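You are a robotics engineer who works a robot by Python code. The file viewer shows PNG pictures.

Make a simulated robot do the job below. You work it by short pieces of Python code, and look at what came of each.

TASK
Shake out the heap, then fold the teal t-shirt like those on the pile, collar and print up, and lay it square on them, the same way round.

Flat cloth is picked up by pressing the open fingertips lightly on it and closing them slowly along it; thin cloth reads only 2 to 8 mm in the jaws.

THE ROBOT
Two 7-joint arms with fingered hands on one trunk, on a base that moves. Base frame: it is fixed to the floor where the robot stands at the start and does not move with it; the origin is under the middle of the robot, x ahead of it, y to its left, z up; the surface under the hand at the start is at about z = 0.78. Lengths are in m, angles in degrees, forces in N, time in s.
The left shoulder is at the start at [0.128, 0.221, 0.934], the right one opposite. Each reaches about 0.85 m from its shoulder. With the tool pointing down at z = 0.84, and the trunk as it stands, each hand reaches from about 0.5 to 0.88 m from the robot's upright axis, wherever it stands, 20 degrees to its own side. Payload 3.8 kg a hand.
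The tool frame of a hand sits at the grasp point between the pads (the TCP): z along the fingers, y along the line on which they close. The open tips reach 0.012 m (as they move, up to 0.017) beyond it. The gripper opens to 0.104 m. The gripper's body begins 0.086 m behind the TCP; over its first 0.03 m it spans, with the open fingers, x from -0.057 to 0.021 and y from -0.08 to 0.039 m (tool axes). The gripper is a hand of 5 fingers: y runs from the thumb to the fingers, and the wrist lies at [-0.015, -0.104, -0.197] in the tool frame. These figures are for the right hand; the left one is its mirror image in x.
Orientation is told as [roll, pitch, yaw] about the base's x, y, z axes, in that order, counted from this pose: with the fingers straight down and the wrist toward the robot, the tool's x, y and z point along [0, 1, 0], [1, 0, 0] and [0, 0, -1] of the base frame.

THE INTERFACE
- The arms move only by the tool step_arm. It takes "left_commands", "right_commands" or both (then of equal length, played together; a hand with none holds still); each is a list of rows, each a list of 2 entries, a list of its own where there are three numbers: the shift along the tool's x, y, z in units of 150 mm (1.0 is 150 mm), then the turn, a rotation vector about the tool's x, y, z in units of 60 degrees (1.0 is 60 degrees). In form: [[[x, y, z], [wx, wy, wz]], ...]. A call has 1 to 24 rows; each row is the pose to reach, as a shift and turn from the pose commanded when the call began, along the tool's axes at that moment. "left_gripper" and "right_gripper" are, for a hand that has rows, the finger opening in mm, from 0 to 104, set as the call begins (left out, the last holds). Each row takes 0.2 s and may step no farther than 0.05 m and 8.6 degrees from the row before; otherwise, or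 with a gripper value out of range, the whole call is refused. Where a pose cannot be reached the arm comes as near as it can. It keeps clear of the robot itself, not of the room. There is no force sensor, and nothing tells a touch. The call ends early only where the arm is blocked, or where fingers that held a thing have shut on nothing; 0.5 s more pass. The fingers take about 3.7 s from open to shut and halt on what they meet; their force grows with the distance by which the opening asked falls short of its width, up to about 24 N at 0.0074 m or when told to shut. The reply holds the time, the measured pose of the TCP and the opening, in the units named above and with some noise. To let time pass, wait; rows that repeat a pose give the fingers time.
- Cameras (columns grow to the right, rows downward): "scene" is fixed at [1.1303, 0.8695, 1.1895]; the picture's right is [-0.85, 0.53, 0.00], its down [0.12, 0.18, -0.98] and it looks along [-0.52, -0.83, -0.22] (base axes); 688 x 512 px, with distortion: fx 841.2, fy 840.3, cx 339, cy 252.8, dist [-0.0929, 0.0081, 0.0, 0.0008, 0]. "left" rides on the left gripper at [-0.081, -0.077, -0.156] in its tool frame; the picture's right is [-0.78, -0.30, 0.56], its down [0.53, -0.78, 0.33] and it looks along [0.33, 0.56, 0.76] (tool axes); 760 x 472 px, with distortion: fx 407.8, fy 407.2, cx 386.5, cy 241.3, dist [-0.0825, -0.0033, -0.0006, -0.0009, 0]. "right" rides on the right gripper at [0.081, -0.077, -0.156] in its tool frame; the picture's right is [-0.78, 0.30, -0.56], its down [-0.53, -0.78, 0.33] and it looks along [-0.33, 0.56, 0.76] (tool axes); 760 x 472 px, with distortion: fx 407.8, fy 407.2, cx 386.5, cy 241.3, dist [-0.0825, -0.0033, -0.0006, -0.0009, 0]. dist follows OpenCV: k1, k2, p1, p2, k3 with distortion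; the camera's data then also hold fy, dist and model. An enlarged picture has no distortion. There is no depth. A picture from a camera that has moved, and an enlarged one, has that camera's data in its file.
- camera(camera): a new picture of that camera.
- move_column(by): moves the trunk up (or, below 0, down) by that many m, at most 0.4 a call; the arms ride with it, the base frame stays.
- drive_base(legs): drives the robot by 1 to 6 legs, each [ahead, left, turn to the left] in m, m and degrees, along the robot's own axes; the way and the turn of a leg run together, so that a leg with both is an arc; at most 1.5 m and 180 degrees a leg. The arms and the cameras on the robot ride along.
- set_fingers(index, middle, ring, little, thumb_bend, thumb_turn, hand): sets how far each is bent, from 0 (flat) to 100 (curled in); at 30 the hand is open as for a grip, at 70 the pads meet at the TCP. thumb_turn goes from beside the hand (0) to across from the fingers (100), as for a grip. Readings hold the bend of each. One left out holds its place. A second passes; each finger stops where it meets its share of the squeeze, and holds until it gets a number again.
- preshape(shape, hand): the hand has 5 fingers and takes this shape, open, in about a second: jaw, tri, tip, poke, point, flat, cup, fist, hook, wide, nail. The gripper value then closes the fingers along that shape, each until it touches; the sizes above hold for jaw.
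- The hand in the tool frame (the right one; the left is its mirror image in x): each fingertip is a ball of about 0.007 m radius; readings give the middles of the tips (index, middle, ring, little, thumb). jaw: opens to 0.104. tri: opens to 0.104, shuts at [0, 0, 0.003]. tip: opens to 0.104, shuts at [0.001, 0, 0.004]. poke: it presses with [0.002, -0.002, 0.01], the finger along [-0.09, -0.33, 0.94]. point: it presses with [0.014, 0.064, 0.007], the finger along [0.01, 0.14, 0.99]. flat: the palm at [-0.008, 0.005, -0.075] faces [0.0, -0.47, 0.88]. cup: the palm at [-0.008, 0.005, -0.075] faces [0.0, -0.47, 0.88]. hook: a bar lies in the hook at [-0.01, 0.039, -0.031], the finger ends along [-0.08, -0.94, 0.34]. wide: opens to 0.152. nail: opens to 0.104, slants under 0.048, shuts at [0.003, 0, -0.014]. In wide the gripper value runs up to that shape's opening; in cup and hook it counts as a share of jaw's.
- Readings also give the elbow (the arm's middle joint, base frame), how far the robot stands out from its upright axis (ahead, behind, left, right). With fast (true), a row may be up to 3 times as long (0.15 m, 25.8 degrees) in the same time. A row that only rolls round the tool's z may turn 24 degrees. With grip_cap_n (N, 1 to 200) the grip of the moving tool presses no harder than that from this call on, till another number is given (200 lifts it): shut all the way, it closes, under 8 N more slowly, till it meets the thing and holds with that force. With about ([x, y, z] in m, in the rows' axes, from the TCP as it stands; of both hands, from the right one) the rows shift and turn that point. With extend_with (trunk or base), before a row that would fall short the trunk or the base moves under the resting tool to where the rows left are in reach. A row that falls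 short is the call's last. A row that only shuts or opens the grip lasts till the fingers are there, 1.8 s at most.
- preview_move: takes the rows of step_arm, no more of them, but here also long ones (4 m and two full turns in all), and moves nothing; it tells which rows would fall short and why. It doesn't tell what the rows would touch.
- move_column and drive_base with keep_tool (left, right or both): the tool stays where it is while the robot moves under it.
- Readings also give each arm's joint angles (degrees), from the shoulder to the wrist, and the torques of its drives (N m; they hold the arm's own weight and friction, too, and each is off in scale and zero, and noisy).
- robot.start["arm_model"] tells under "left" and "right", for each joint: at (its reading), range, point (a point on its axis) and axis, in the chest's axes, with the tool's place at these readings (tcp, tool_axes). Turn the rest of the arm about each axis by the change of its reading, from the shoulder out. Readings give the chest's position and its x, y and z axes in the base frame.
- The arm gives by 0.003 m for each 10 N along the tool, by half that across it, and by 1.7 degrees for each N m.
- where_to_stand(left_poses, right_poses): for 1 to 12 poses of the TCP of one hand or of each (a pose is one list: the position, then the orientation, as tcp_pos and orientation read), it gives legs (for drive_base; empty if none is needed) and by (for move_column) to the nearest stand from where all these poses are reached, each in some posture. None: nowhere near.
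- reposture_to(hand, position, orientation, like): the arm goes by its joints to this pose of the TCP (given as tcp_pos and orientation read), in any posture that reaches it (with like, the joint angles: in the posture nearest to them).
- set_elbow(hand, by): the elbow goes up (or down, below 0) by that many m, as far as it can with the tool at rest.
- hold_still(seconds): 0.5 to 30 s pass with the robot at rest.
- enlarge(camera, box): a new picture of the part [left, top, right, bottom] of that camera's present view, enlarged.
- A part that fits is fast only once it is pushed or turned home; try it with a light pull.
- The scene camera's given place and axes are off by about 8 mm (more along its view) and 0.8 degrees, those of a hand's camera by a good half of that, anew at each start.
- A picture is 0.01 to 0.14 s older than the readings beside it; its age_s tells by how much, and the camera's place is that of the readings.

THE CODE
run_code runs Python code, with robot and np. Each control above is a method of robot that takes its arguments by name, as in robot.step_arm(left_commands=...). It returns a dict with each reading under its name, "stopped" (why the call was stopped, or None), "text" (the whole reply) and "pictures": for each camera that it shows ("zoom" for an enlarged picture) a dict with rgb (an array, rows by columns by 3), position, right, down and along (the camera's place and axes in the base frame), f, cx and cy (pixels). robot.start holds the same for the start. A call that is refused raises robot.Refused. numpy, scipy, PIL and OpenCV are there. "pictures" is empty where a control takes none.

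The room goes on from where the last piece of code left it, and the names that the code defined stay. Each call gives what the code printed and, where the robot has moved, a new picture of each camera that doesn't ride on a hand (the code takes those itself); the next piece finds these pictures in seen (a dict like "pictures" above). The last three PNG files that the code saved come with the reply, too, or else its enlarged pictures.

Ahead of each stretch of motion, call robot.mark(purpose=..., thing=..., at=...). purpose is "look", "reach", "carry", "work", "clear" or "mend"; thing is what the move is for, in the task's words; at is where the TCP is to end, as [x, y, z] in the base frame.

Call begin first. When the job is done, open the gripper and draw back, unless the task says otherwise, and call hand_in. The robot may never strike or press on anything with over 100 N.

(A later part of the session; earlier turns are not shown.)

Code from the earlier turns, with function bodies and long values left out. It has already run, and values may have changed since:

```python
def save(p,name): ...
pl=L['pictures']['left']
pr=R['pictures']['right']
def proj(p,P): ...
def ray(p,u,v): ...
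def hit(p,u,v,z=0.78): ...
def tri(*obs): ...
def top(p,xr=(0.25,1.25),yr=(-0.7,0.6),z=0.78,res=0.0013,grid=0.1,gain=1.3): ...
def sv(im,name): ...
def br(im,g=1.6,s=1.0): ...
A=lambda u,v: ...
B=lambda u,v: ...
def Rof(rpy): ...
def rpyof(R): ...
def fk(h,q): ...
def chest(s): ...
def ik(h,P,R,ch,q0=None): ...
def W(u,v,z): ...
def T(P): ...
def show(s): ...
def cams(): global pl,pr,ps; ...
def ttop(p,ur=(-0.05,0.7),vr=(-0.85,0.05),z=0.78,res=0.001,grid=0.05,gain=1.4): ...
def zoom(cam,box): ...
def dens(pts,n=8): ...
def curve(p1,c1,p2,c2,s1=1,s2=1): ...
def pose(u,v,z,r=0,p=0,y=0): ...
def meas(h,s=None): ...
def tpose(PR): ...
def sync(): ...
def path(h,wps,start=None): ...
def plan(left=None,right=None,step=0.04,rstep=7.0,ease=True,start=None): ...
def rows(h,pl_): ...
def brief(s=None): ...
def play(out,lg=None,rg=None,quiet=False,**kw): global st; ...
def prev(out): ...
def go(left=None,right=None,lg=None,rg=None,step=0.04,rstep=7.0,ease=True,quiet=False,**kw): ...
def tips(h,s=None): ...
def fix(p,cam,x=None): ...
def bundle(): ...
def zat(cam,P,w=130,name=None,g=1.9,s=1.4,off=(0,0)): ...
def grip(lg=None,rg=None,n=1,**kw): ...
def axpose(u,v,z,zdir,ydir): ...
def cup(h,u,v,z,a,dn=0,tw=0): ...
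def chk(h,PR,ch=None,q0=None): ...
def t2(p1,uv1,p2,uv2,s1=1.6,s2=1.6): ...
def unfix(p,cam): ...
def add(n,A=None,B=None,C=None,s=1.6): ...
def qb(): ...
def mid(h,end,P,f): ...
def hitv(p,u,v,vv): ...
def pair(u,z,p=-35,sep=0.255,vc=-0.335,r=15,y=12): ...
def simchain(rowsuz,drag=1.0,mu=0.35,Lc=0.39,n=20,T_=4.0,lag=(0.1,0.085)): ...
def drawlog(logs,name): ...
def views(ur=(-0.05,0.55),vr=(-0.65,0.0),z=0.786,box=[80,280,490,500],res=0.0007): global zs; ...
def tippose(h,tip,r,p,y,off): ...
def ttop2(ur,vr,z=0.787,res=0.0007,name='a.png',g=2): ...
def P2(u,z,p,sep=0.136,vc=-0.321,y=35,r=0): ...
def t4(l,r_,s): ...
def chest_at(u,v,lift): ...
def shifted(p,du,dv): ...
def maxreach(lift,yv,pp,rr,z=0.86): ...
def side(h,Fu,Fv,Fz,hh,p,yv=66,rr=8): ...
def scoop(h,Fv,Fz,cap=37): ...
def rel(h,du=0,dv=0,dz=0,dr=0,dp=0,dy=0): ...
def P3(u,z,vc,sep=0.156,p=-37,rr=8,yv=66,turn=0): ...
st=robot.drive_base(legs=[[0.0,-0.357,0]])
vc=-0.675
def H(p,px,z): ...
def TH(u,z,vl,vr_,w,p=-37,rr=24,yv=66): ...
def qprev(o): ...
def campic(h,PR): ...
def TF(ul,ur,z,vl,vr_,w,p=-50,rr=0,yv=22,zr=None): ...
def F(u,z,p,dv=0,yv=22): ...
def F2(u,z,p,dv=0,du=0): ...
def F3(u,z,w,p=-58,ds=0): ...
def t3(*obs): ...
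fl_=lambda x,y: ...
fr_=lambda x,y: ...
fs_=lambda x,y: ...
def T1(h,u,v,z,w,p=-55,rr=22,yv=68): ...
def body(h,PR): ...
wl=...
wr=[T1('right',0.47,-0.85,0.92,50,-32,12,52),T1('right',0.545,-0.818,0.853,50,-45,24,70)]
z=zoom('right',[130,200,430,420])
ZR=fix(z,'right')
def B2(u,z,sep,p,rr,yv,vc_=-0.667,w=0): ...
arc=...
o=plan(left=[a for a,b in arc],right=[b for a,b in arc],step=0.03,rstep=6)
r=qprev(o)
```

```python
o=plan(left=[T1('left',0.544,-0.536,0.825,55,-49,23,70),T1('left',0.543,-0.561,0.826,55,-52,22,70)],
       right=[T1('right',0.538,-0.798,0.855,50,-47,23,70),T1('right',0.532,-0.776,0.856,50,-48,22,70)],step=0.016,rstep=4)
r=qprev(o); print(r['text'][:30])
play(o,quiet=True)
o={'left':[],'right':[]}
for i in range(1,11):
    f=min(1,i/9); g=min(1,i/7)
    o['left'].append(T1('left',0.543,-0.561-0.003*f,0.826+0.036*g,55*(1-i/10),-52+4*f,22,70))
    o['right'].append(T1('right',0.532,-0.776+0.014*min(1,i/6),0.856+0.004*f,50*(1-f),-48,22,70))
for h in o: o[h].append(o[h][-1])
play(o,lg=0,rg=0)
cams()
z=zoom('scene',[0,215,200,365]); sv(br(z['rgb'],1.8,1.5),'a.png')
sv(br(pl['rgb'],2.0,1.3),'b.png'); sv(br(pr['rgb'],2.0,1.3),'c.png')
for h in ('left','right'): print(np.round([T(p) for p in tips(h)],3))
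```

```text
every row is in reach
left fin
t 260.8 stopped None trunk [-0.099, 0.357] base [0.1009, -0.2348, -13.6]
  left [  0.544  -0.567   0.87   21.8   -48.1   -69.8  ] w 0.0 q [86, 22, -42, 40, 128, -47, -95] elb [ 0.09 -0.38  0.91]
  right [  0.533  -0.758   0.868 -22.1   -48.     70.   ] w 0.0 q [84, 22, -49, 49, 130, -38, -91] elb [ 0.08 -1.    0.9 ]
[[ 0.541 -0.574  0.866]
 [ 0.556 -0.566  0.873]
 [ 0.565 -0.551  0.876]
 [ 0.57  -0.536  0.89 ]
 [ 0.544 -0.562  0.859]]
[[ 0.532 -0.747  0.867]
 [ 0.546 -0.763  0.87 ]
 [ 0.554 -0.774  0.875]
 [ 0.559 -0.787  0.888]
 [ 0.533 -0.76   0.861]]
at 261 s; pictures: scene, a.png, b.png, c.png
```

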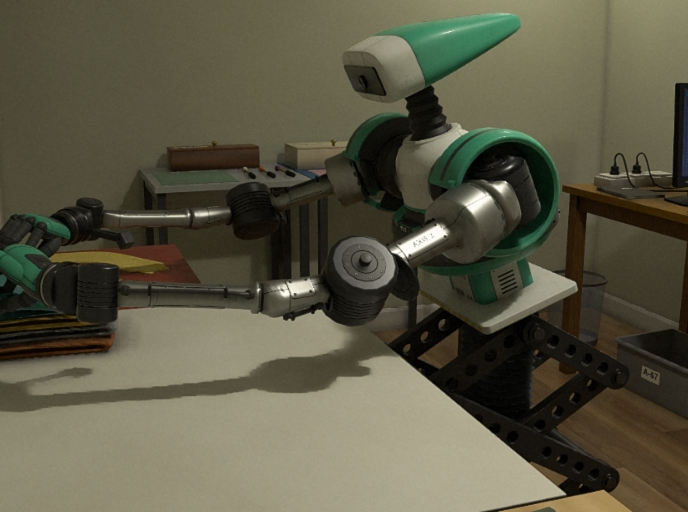

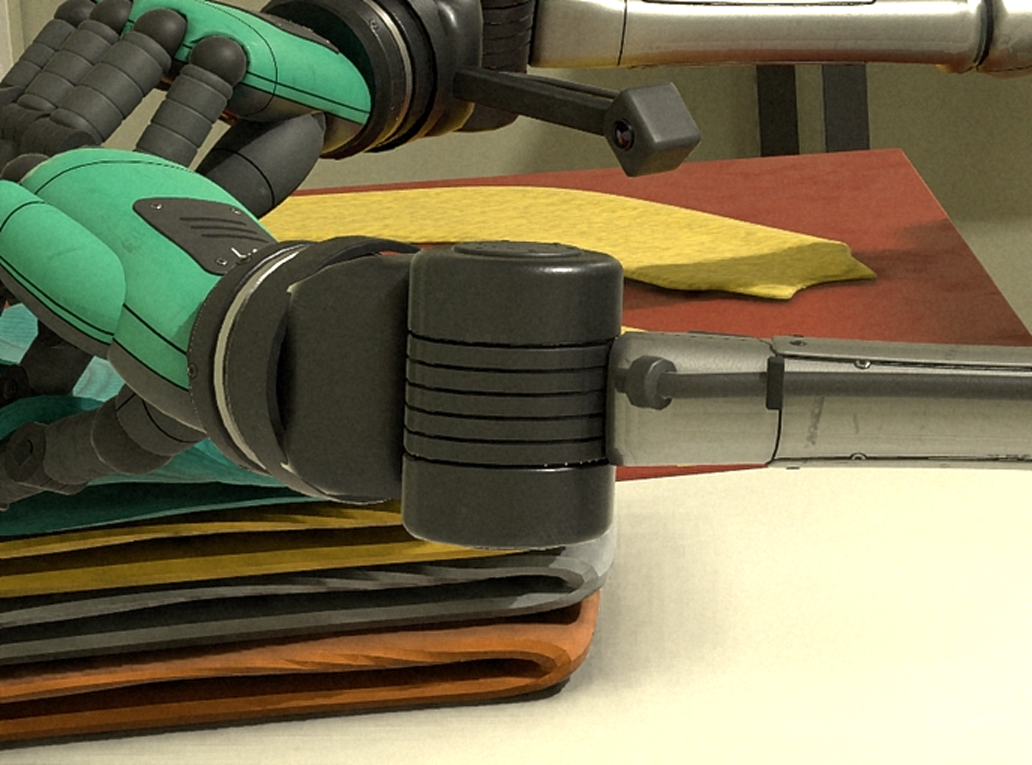

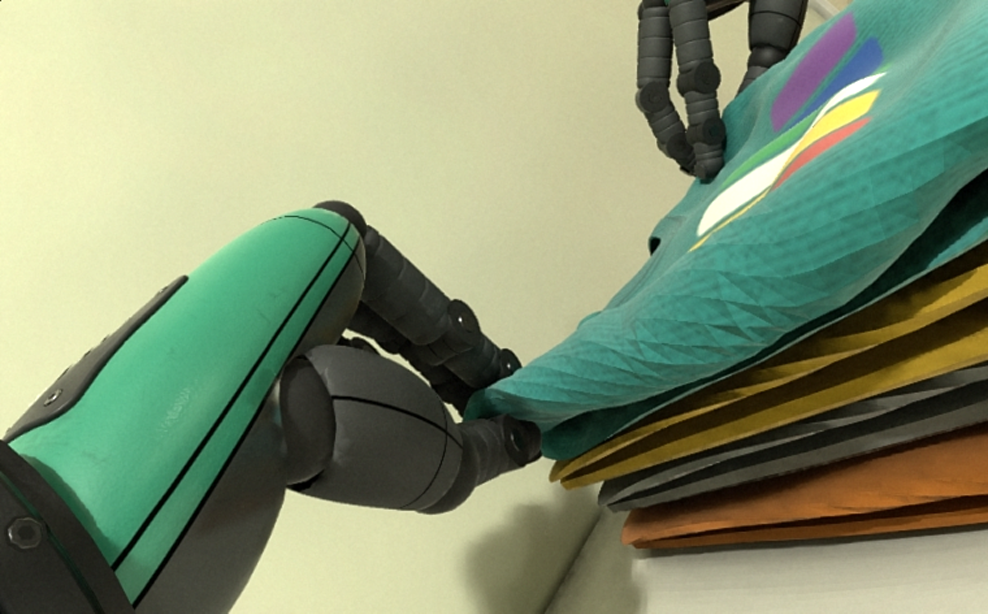

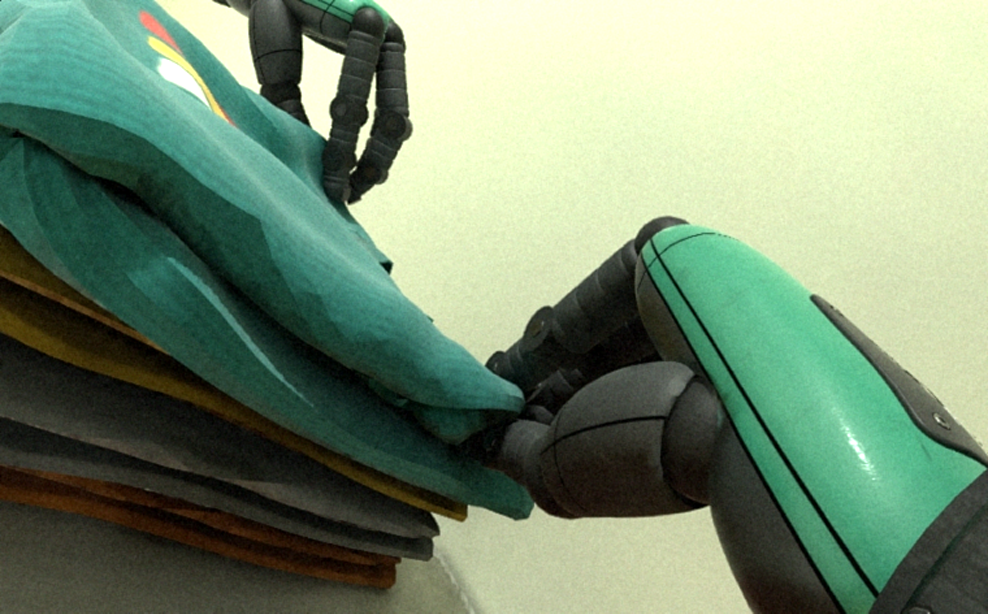

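```python
def A2(th,rl,rr_,p,ro,yv,vl_=-0.566,vr2=-0.760):
    t=np.radians(th)
    return (T1('left',0.385+rl*np.cos(t),vl_,0.857+rl*np.sin(t),0,p,ro,yv),T1('right',0.385+rr_*np.cos(t),vr2,0.857+rr_*np.sin(t),0,p,ro,yv))
arc=[A2(15,0.157,0.146,-45,20,71,-0.564,-0.762),A2(45,0.152,0.142,-39,13,75),A2(75,0.150,0.140,-35,3,81),A2(100,0.152,0.142,-32,-6,86)]
o=plan(left=[a for a,b in arc],right=[b for a,b in arc],step=0.024,rstep=6)
r=qprev(o); print(len(o['left']),r['text'][:30])
robot.mark(purpose='mend',thing='collar half of the teal t-shirt',at=[float(x) for x in W(0.25,vc,0.81)])
play(o)
cams()
z=zoom('scene',[0,150,280,360]); sv(br(z['rgb'],1.8,1.5),'a.png')
sv(br(pl['rgb'],2.0,1.3),'b.png'); sv(br(pr['rgb'],2.0,1.3),'c.png')
```

```text
12 every row is in reach
left fin
t 264.0 stopped None trunk [-0.099, 0.357] base [0.1009, -0.2348, -13.6]
  left [  0.359  -0.571   1.013  -6.1   -32.    -86.   ] w 0.0 q [105, 33, -54, 54, 131, -88, -57] elb [ 0.08 -0.33  1.  ]
  right [  0.361  -0.754   1.004   5.7   -32.     86.   ] w 0.0 q [106, 31, -61, 57, 134, -79, -57] elb [ 0.09 -1.04  1.  ]
at 264 s; pictures: scene, a.png, b.png, c.png
```

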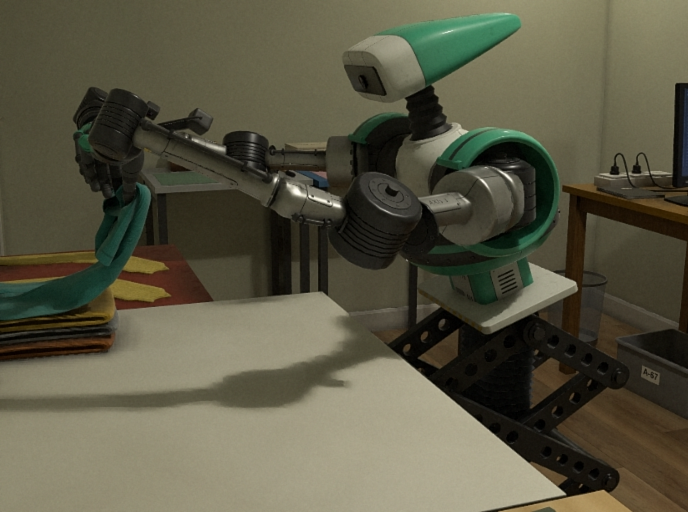

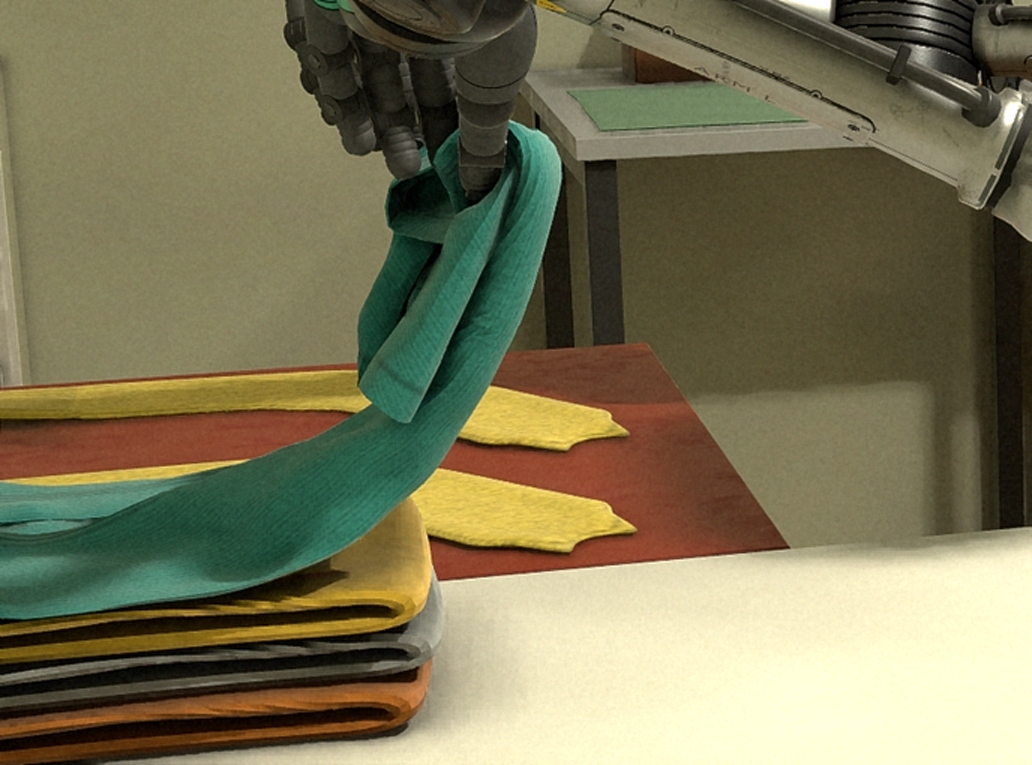

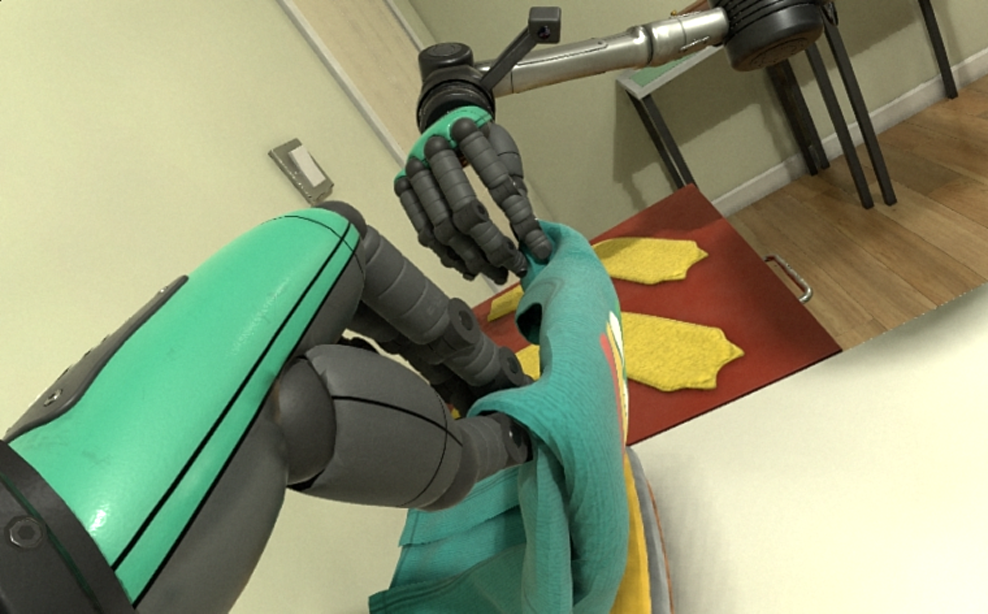

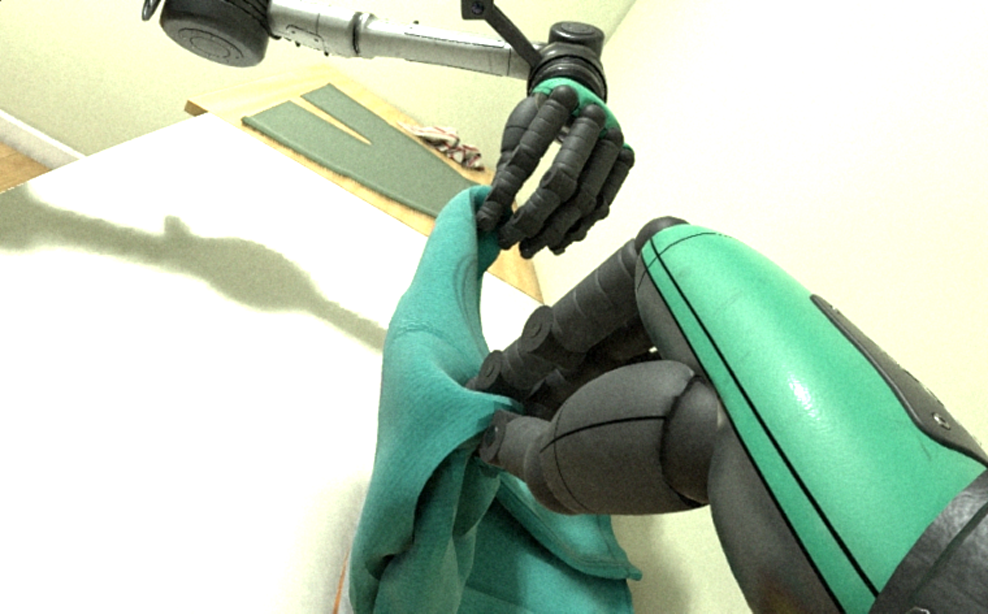

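```python
def B3(u,z,p,ro,yv,du=0.01,vl_=-0.566,vr2=-0.760,w=0):
    return T1('left',u,vl_,z,w,p,ro,yv),T1('right',u+du,vr2,z,w,p,ro,yv)
arc=[B3(0.316,0.966,-32,-14,91,0.007),B3(0.281,0.912,-32,-21,95),B3(0.268,0.86,-32,-26,97),B3(0.264,0.818,-32,-28,98)]
o=plan(left=[a for a,b in arc],right=[b for a,b in arc],step=0.022,rstep=6)
r=qprev(o); print(len(o['left']),r['text'][:300],body('left',arc[-1][0]))
if r['text'].startswith('every row'): play(o)
cams()
z=zoom('scene',[0,200,280,410]); sv(br(z['rgb'],1.8,1.5),'a.png')
sv(br(pl['rgb'],2.0,1.3),'b.png'); sv(br(pr['rgb'],2.0,1.3),'c.png')
```

```text
11 every row is in reach
left fingertips at the last pose, as now bent (base frame): [[0.65, -0.249, 0.826], [0.662, -0.259, 0.819], [0.679, -0.264, 0.813], [0.696, -0.271, 0.818], [0.66, -0.242, 0.816]]
right fingertips at the last pose, as now bent (base frame): [[0.616, -0.422, 0.827], [0.634, -0.42 {'cam': [0.288, -0.415, 0.933], 'wrist': [0.394, -0.412, 0.911], 'heel': [0.327, -0.465, 0.857]}
t 267.1 stopped None trunk [-0.099, 0.357] base [0.1009, -0.2348, -13.6]
  left [  0.264  -0.572   0.824 -27.9   -32.1   -98.1  ] w 0.0 q [86, 30, -58, 53, 136, -105, -67] elb [ 0.07 -0.34  0.91]
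  right [  0.274  -0.753   0.824  28.1   -32.1    97.9  ] w 0.0 q [90, 24, -66, 49, 141, -100, -68] elb [ 0.09 -1.01  0.92]
at 268 s; pictures: scene, a.png, b.png, c.png
```

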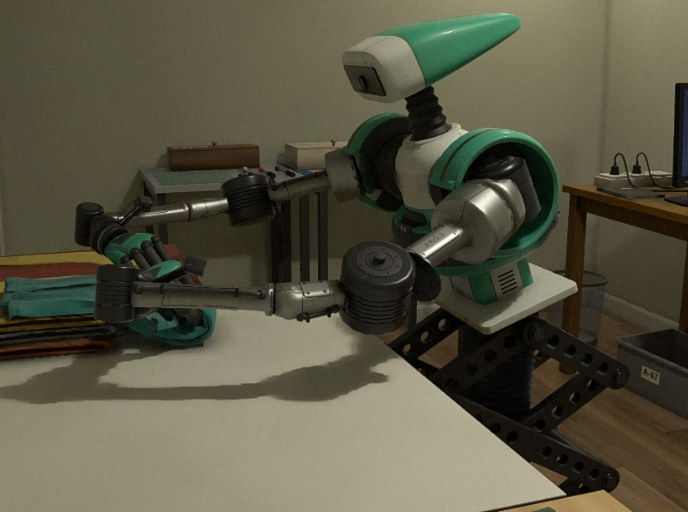

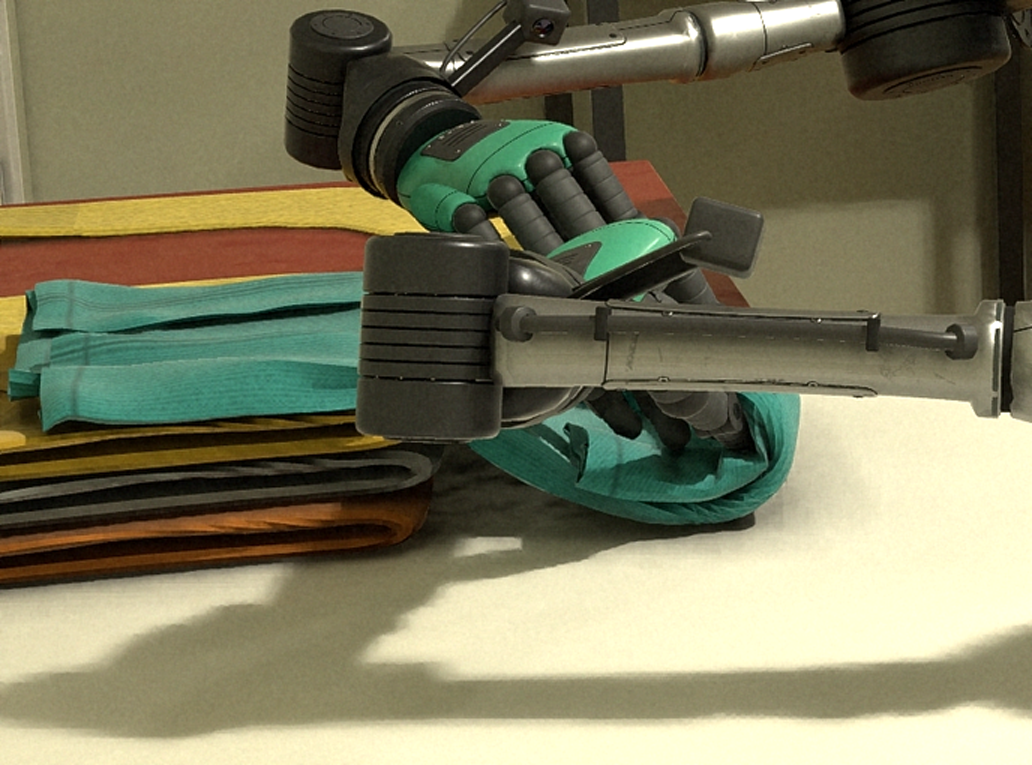

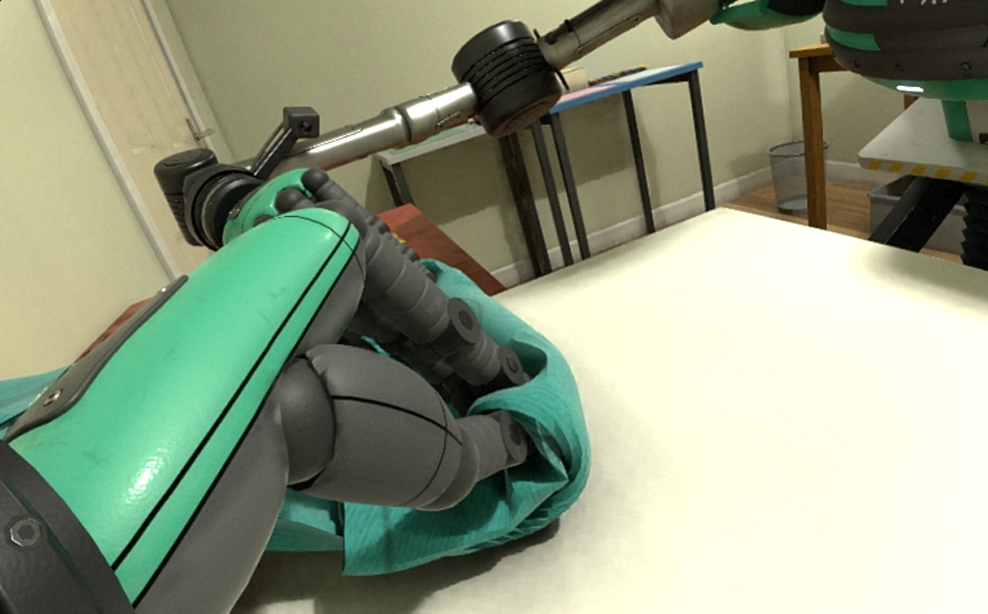

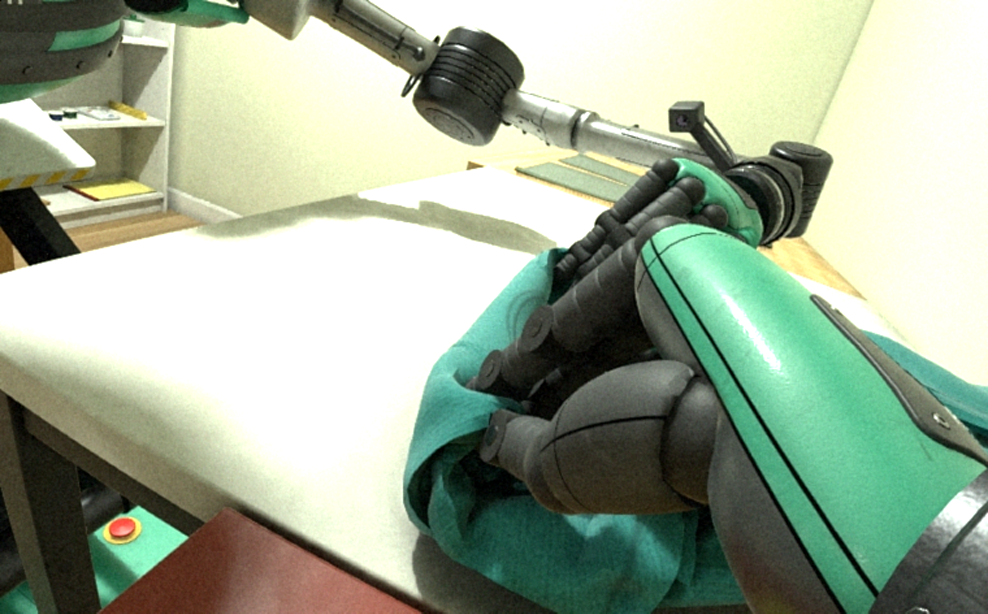

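```python
seq=[]
for i,(ds,z_,w_) in enumerate([(0,0.814,5),(0,0.811,11),(0.001,0.809,16),(0.004,0.808,22),(0.010,0.808,28),(0.019,0.809,33),(0.030,0.812,39),(0.041,0.820,44)]):
    seq.append(B3(0.264,z_,-32,-28,98,0.01,-0.566+ds,-0.760-ds,w_))
o={'left':[a for a,b in seq],'right':[b for a,b in seq]}
m=B3(0.27,0.875,-28,-15,80,0.01,-0.51,-0.815,50)
a=pose(0.29,vc+0.145,0.985,0,-5,-32); b=pose(0.29,vc-0.135,0.985,0,-5,32)
o2=plan(left=[m[0],a],right=[m[1],b],step=0.025,rstep=7,start={'left':seq[-1][0],'right':seq[-1][1]})
for h in o: o[h]+=o2[h]
r=qprev(o); print(len(o['left']),r['text'][:300])
if r['text'].startswith('every row'):
    robot.mark(purpose='mend',thing='collar half of the teal t-shirt',at=[float(x) for x in W(0.29,vc,0.985)])
    play(o,lg=50,rg=50)
cams()
ttop2((0.15,0.62),(-0.85,-0.50),z=0.82,res=0.0007)
sv(np.vstack([br(pl['rgb'],1.7,1.3),br(pr['rgb'],1.7,1.3)]),'b.png')
zs=zoom('scene',[0,225,240,405]); sv(br(zs['rgb'],1.8,1.5),'c.png')
```

```text
21 every row is in reach
left fingertips at the last pose, as now bent (base frame): [[0.691, -0.22, 0.981], [0.704, -0.209, 0.98], [0.713, -0.194, 0.985], [0.724, -0.184, 0.997], [0.687, -0.206, 0.98]]
right fingertips at the last pose, as now bent (base frame): [[0.63, -0.476, 0.98], [0.633, -0.497, 
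t 275.6 stopped None trunk [-0.099, 0.357] base [0.1009, -0.2348, -13.6]
  left [  0.291  -0.53    0.984   0.1    -5.1   -32.   ] w 0.049 q [112, 58, -64, 109, 86, -77, 20] elb [-0.   -0.24  1.02]
  right [ 0.29  -0.809  0.984  0.    -5.2   32.   ] w 0.0501 q [122, 54, -76, 108, 88, -72, 26] elb [ 0.01 -1.13  1.05]
at 276 s; pictures: scene, a.png, b.png, c.png
```

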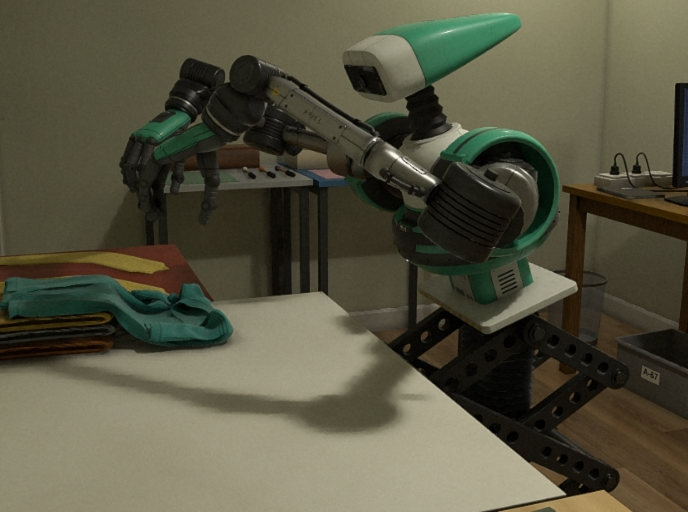

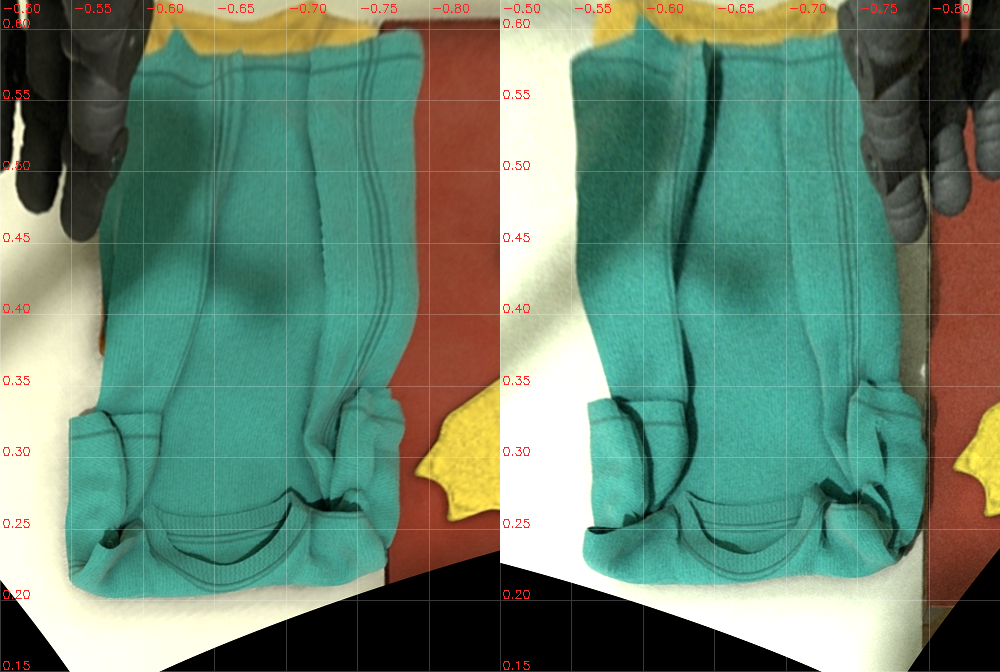

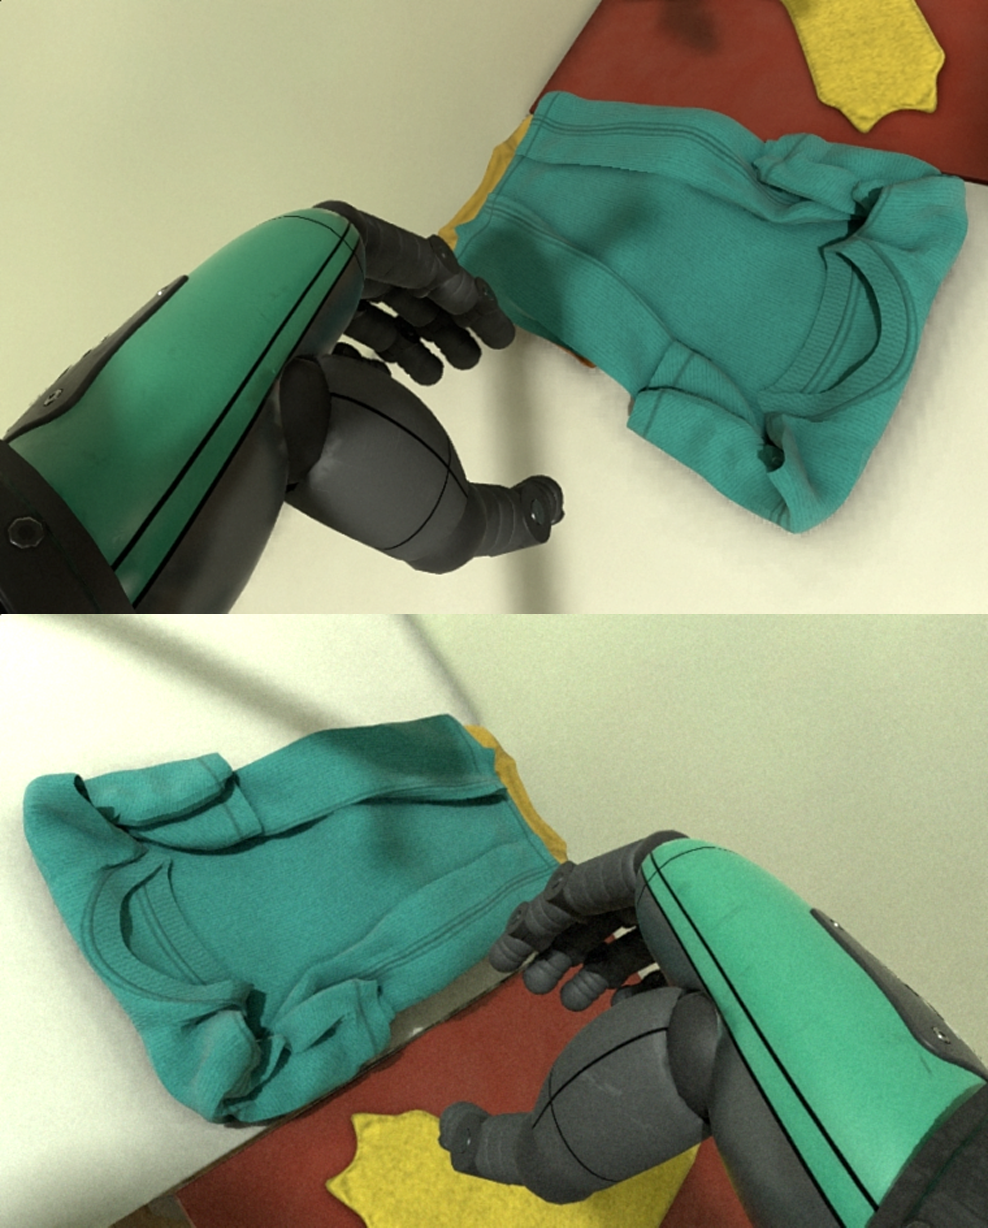

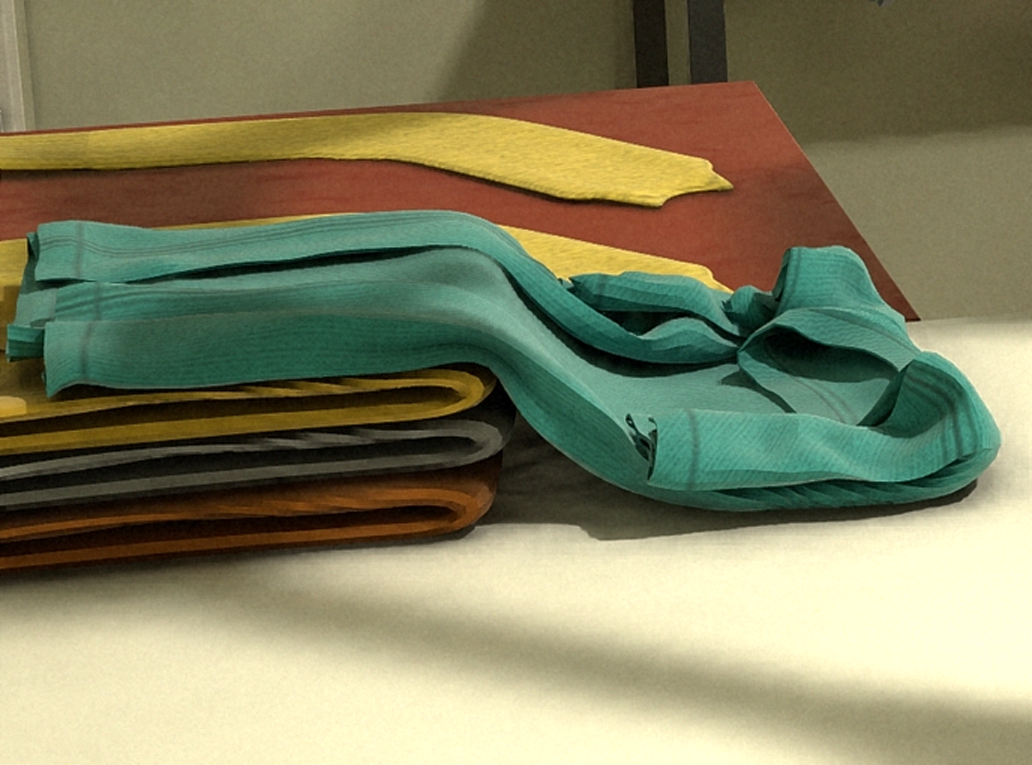

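```python
zl=zoom('left',[450,80,760,430]); zr=zoom('right',[0,80,330,410]); zs=zoom('scene',[110,260,250,360])
sv(br(zl['rgb'],1.9,1.6),'a.png'); sv(br(zr['rgb'],1.9,1.6),'b.png'); sv(br(zs['rgb'],1.9,1.6),'c.png')
L,Rr,S=fix(zl,'left'),fix(zr,'right'),fix(zs,'scene')
pl_open,pr_open=pl,pr
print(zl['rgb'].shape,zr['rgb'].shape,zs['rgb'].shape)
```

```text
(473, 760, 3) (473, 760, 3) (510, 688, 3)
at 276 s; pictures: a.png, b.png, c.png
```

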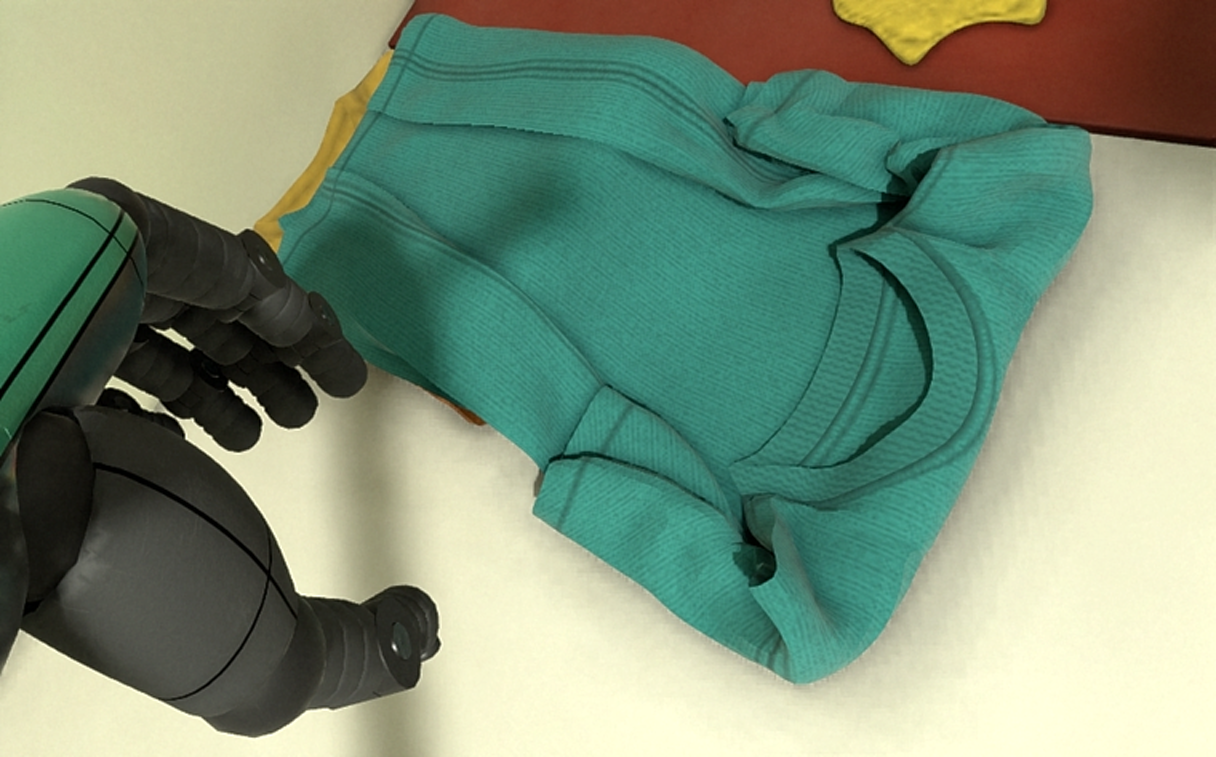

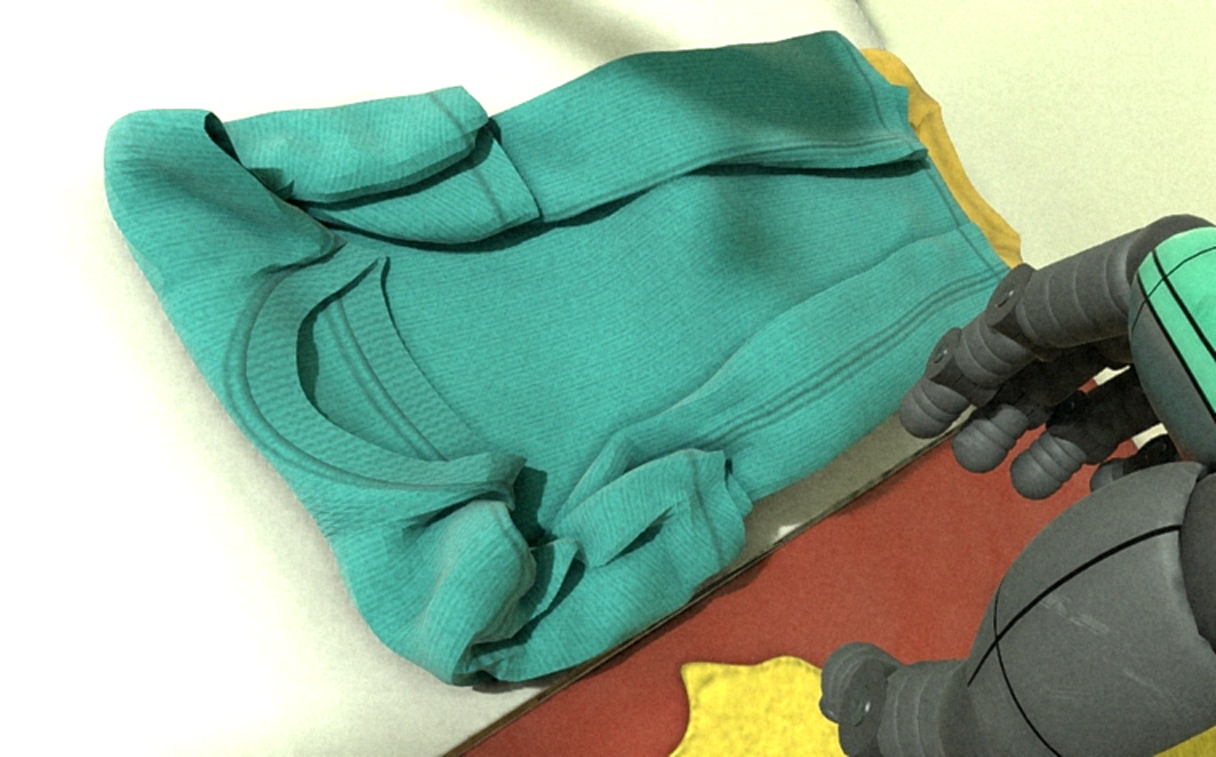

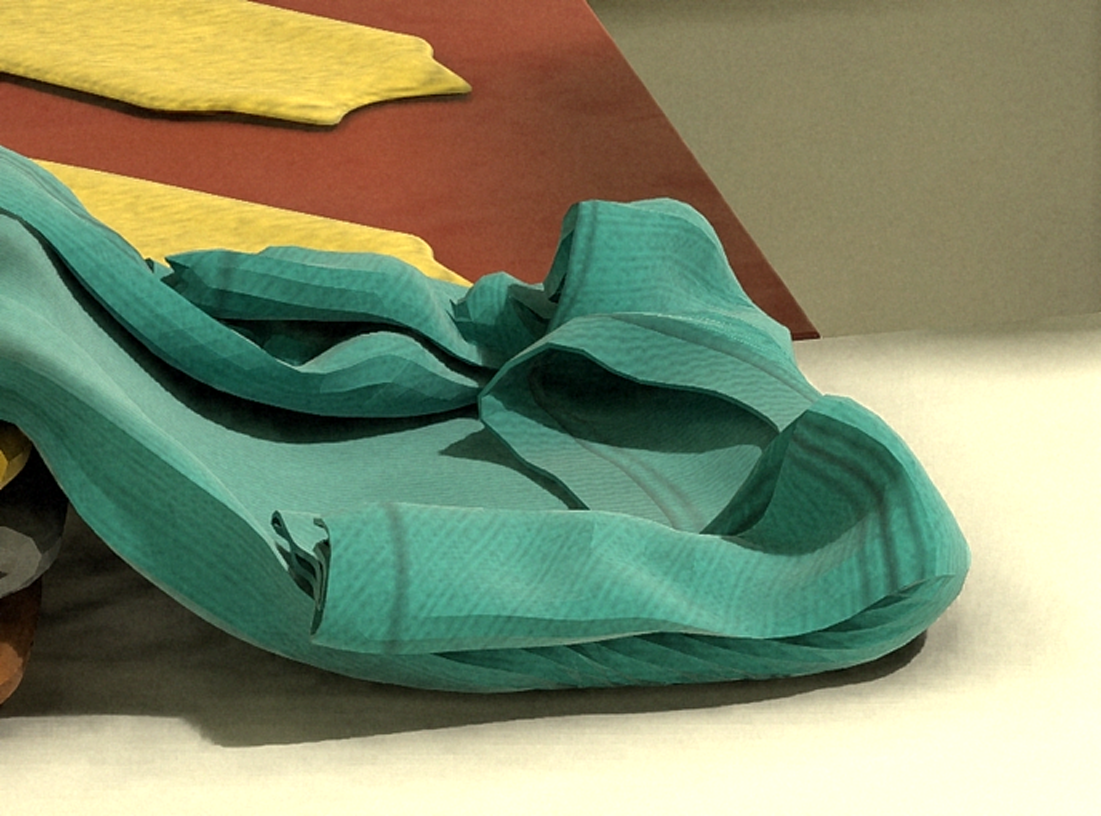

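```python
k=1.6
f_=lambda x,y:(x/k,y/k)
feat={'collar tip R':((833,246),(523,458),(480,402)),'collar tip L':((732,464),(386,258),None),'L cuff outer':((534,513),(462,87),(313,632)),'L cuff inner':((606,385),(540,218),(280,513)),
'L roll top':((752,588),(210,115),(820,398)),'R cuff inner':((728,120),(722,452),(168,262)),'R hump':((945,135),(503,505),(580,205)),'hem L flap in':((335,168),(927,152),None),'hem R flap in':((366,110),(968,222),None),'hem spike':((280,218),(908,88),None),'neck low':((930,365),(303,380),None)}
for n,(a,b,c) in feat.items():
    print(n,'LR',*t3((L,f_(*a)),(Rr,f_(*b))), ('RS',*t3((Rr,f_(*b)),(S,f_(*c)))) if c else '')
print('near edge',[np.round(T(hit(Rr,*f_(*px),0.795)),3).tolist() for px in [(106,150),(150,280),(230,415),(330,545),(400,660),(470,685)]])
print('right edge',[np.round(T(hit(Rr,*f_(*px),0.795)),3).tolist() for px in [(540,680),(620,645),(700,597),(745,530)]])
print('right edge pile',[np.round(T(hit(Rr,*f_(*px),0.84)),3).tolist() for px in [(790,482),(850,448),(895,415)]])
print('left edge',[np.round(T(hit(L,*f_(*px),0.797)),3).tolist() for px in [(800,683),(720,650),(640,585),(534,513)]])
print('left edge pile',[np.round(T(hit(L,*f_(*px),0.84)),3).tolist() for px in [(490,420),(420,383),(370,360)]])
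print('hem R corner',np.round(T(hit(L,*f_(412,17),0.85)),3),'hem L corner',np.round(T(hit(Rr,*f_(835,31),0.85)),3))
```

```text
collar tip R LR [ 0.289 -0.716  0.794] [0.002 0.002] ('RS', array([ 0.291, -0.717,  0.799]), array([0.002, 0.002]))
collar tip L LR [ 0.284 -0.613  0.782] [0.005 0.005] 
L cuff outer LR [ 0.343 -0.548  0.798] [0.006 0.006] ('RS', array([ 0.346, -0.552,  0.806]), array([0., 0.]))
L cuff inner LR [ 0.346 -0.618  0.796] [0.004 0.004] ('RS', array([ 0.345, -0.623,  0.808]), array([0., 0.]))
L roll top LR [ 0.243 -0.568  0.827] [0.005 0.005] ('RS', array([ 0.246, -0.574,  0.836]), array([0., 0.]))
R cuff inner LR [ 0.352 -0.753  0.818] [0.003 0.003] ('RS', array([ 0.352, -0.754,  0.825]), array([0.002, 0.002]))
R hump LR [ 0.255 -0.739  0.852] [0.002 0.002] ('RS', array([ 0.265, -0.737,  0.836]), array([0.003, 0.003]))
hem L flap in LR [ 0.545 -0.66   0.849] [0.004 0.004] 
hem R flap in LR [ 0.556 -0.704  0.842] [0.001 0.001] 
hem spike LR [ 0.565 -0.617  0.849] [0.003 0.003] 
neck low LR [ 0.23  -0.668  0.822] [0.003 0.003] 
near edge [[0.223, -0.554, 0.795], [0.215, -0.606, 0.795], [0.216, -0.661, 0.795], [0.222, -0.716, 0.795], [0.223, -0.762, 0.795], [0.236, -0.782, 0.795]]
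right edge [[0.256, -0.794, 0.795], [0.286, -0.799, 0.795], [0.323, -0.801, 0.795], [0.357, -0.787, 0.795]]
right edge pile [[0.362, -0.78, 0.84], [0.398, -0.781, 0.84], [0.431, -0.779, 0.84]]
left edge [[0.217, -0.549, 0.797], [0.243, -0.543, 0.797], [0.28, -0.547, 0.797], [0.337, -0.548, 0.797]]
left edge pile [[0.356, -0.573, 0.84], [0.401, -0.571, 0.84], [0.437, -0.569, 0.84]]
hem R corner [ 0.557 -0.768  0.85 ] hem L corner [ 0.539 -0.573  0.85 ]
at 276 s; pictures: none, as the robot has not moved
```

```python
def chkp(**kw):
    r=qprev(plan(step=0.04,rstep=7,**kw)); t=r['text']
    return 'OK' if t.startswith('every row') else t[:420].replace('\n',' | ')
print(chkp(right=[(0.48,-0.70,0.92,0,-10,18),(0.545,-0.668,0.853,0,-3,12),(0.58,-0.665,0.86,0,-22,12)]))
print(chkp(right=[(0.48,-0.70,0.92,0,-10,18),(0.545,-0.668,0.853,0,-8,12),(0.58,-0.665,0.86,0,-25,12)]))
for u,p in [(0.20,-5),(0.185,-15),(0.17,-5),(0.185,-30)]:
    print(u,p,chkp(left=[(0.27,-0.59,0.83,0,-5,-28),(u,-0.59,0.795,0,p,-28)],right=[(0.27,-0.74,0.83,0,-5,28),(u,-0.74,0.795,0,p,28)]))
```

```text
right hand would fall short: row 8, 9, 10, 11, 12 (row 8: the arm is stretched; short by 0.011 m and 1.0 degrees; the last pose is in reach with the trunk moved by -0.05 m; with extend_with the robot looks for a place from which the rows are in reach) | right fingertips at the last pose, as now bent (base frame): [[0.974, -0.408, 0.868], [0.974, -0.425, 0.868], [0.972, -0.442, 0.872], [0.969, -0.457, 0.884], [0.913, -0
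right hand would fall short: row 10, 11 (row 10: the arm is stretched; short by 0.014 m and 2.0 degrees; another posture of the arm reaches the last pose; with extend_with the robot looks for a place from which the rows are in reach) | right fingertips at the last pose, as now bent (base frame): [[0.974, -0.408, 0.87], [0.973, -0.425, 0.87], [0.971, -0.442, 0.874], [0.967, -0.457, 0.885], [0.914, -0.413, 0.843]]
0.2 -5 OK
0.185 -15 left hand would fall short: row 9 (row 9: joint 4 at its end (1 is at the shoulder); short by 0.008 m and 1.0 degrees; the last pose is in reach with the trunk moved by 0.05 m; with extend_with the robot looks for a place from which the rows are in reach) | left fingertips at the last pose, as now bent (base frame): [[0.597, -0.273, 0.799], [0.608, -0.261, 0.799], [0.618, -0.249, 0.803], [0.628, -0.236, 0.816], [0.553,
0.17 -5 OK
0.185 -30 left hand would fall short: row 9, 10 (row 9: joint 4 at its end (1 is at the shoulder); short by 0.014 m and 3.0 degrees; the last pose is in reach with the trunk moved by 0.05 m; with extend_with the robot looks for a place from which the rows are in reach) | right hand would fall short: row 9, 10 (row 9: joint 4 at its end (1 is at the shoulder); short by 0.004 m and 1.0 degrees; the last pose is in reach with the t
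at 276 s; pictures: scene
```

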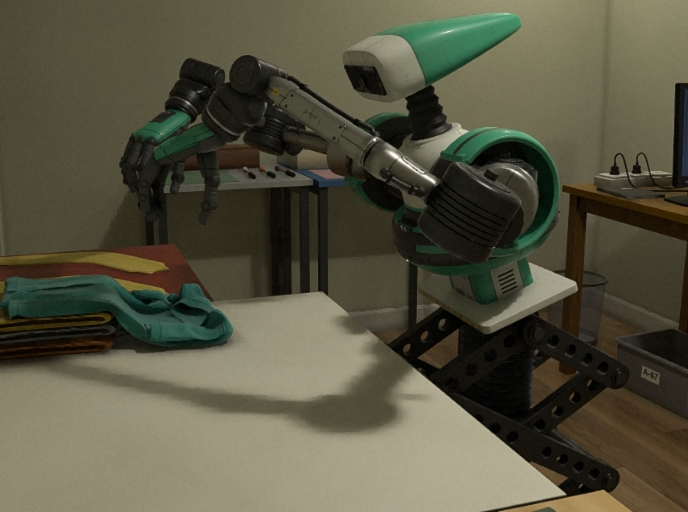

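```python
for u,p,y,r_ in [(0.543,-6,22,0),(0.543,-10,22,0),(0.543,-14,22,0),(0.543,-8,30,-6),(0.543,-5,30,-10),(0.54,-10,15,0)]:
    print(u,p,y,r_,chkp(right=[(0.48,-0.70,0.92,0,-14,22),(u,-0.668,0.853,r_,p,y)])[:150])
for u,p,y in [(0.58,-25,22),(0.58,-30,22),(0.58,-35,22)]:
    print(u,p,y,chkp(right=[(0.48,-0.70,0.92,0,-20,22),(u,-0.665,0.858,0,p,y)])[:150])
print(st['text'][-900:])
```

```text
0.543 -6 22 0 right hand would fall short: row 9 (row 9: the arm is stretched; short by 0.02 m and 2.0 degrees; the last pose is in reach with the trunk moved by -0
0.543 -10 22 0 right hand would fall short: row 9 (row 9: the arm is stretched; short by 0.005 m and 0.0 degrees; the last pose is in reach with the trunk moved by -
0.543 -14 22 0 OK
0.543 -8 30 -6 right hand would fall short: row 9 (row 9: the arm is stretched; short by 0.012 m and 1.0 degrees; the last pose is in reach with the trunk moved by -
0.543 -5 30 -10 right hand would fall short: row 9 (row 9: the arm is stretched; short by 0.02 m and 3.0 degrees; the last pose is in reach with the trunk moved by -0
0.54 -10 15 0 OK
0.58 -25 22 OK
0.58 -30 22 OK
0.58 -35 22 OK
, 0.1401, 1.021]
right_tcp_pos: [0.6264, -0.485, 0.9845]
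right_orientation: [0.0, -5.2, 18.4]
right_width: 0.0501
right_shape: jaw
right_bend: [50.0, 51.0, 51.0, 51.0, 50.0, 100.0]
right_fingertips: [[0.0069, 0.0321, 0.0038], [-0.0103, 0.032, 0.0043], [-0.0275, 0.0315, 0.0006], [-0.0421, 0.0339, -0.0125], [0.0003, -0.0335, 0.0033]]
right_joint angles: [122.1, 53.9, -76.3, 108.4, 87.7, -71.9, 25.8]
right_joint torques: [12.55, -0.29, 8.0, -1.68, -0.3, 0.74, -0.06]
right_elbow: [0.2779, -0.7321, 1.0511]
left joints allow a turn about the tool's z of: [110.0, -170.0]
right joints allow a turn about the tool's z of: [160.0, -120.0]
trunk travel left (down, up): [-0.099, 0.357]
robot x, y, heading: [0.1009, -0.2348, -13.6]
stands out: [0.64, 0.34, 0.53, 0.51]
chest position: [0.1627, -0.2506, 1.013]
chest axes: [[0.9183, -0.2244, -0.3261], [0.2373, 0.9714, -0.0001], [0.3169, -0.0773, 0.9453]]
at 276 s; pictures: scene
```

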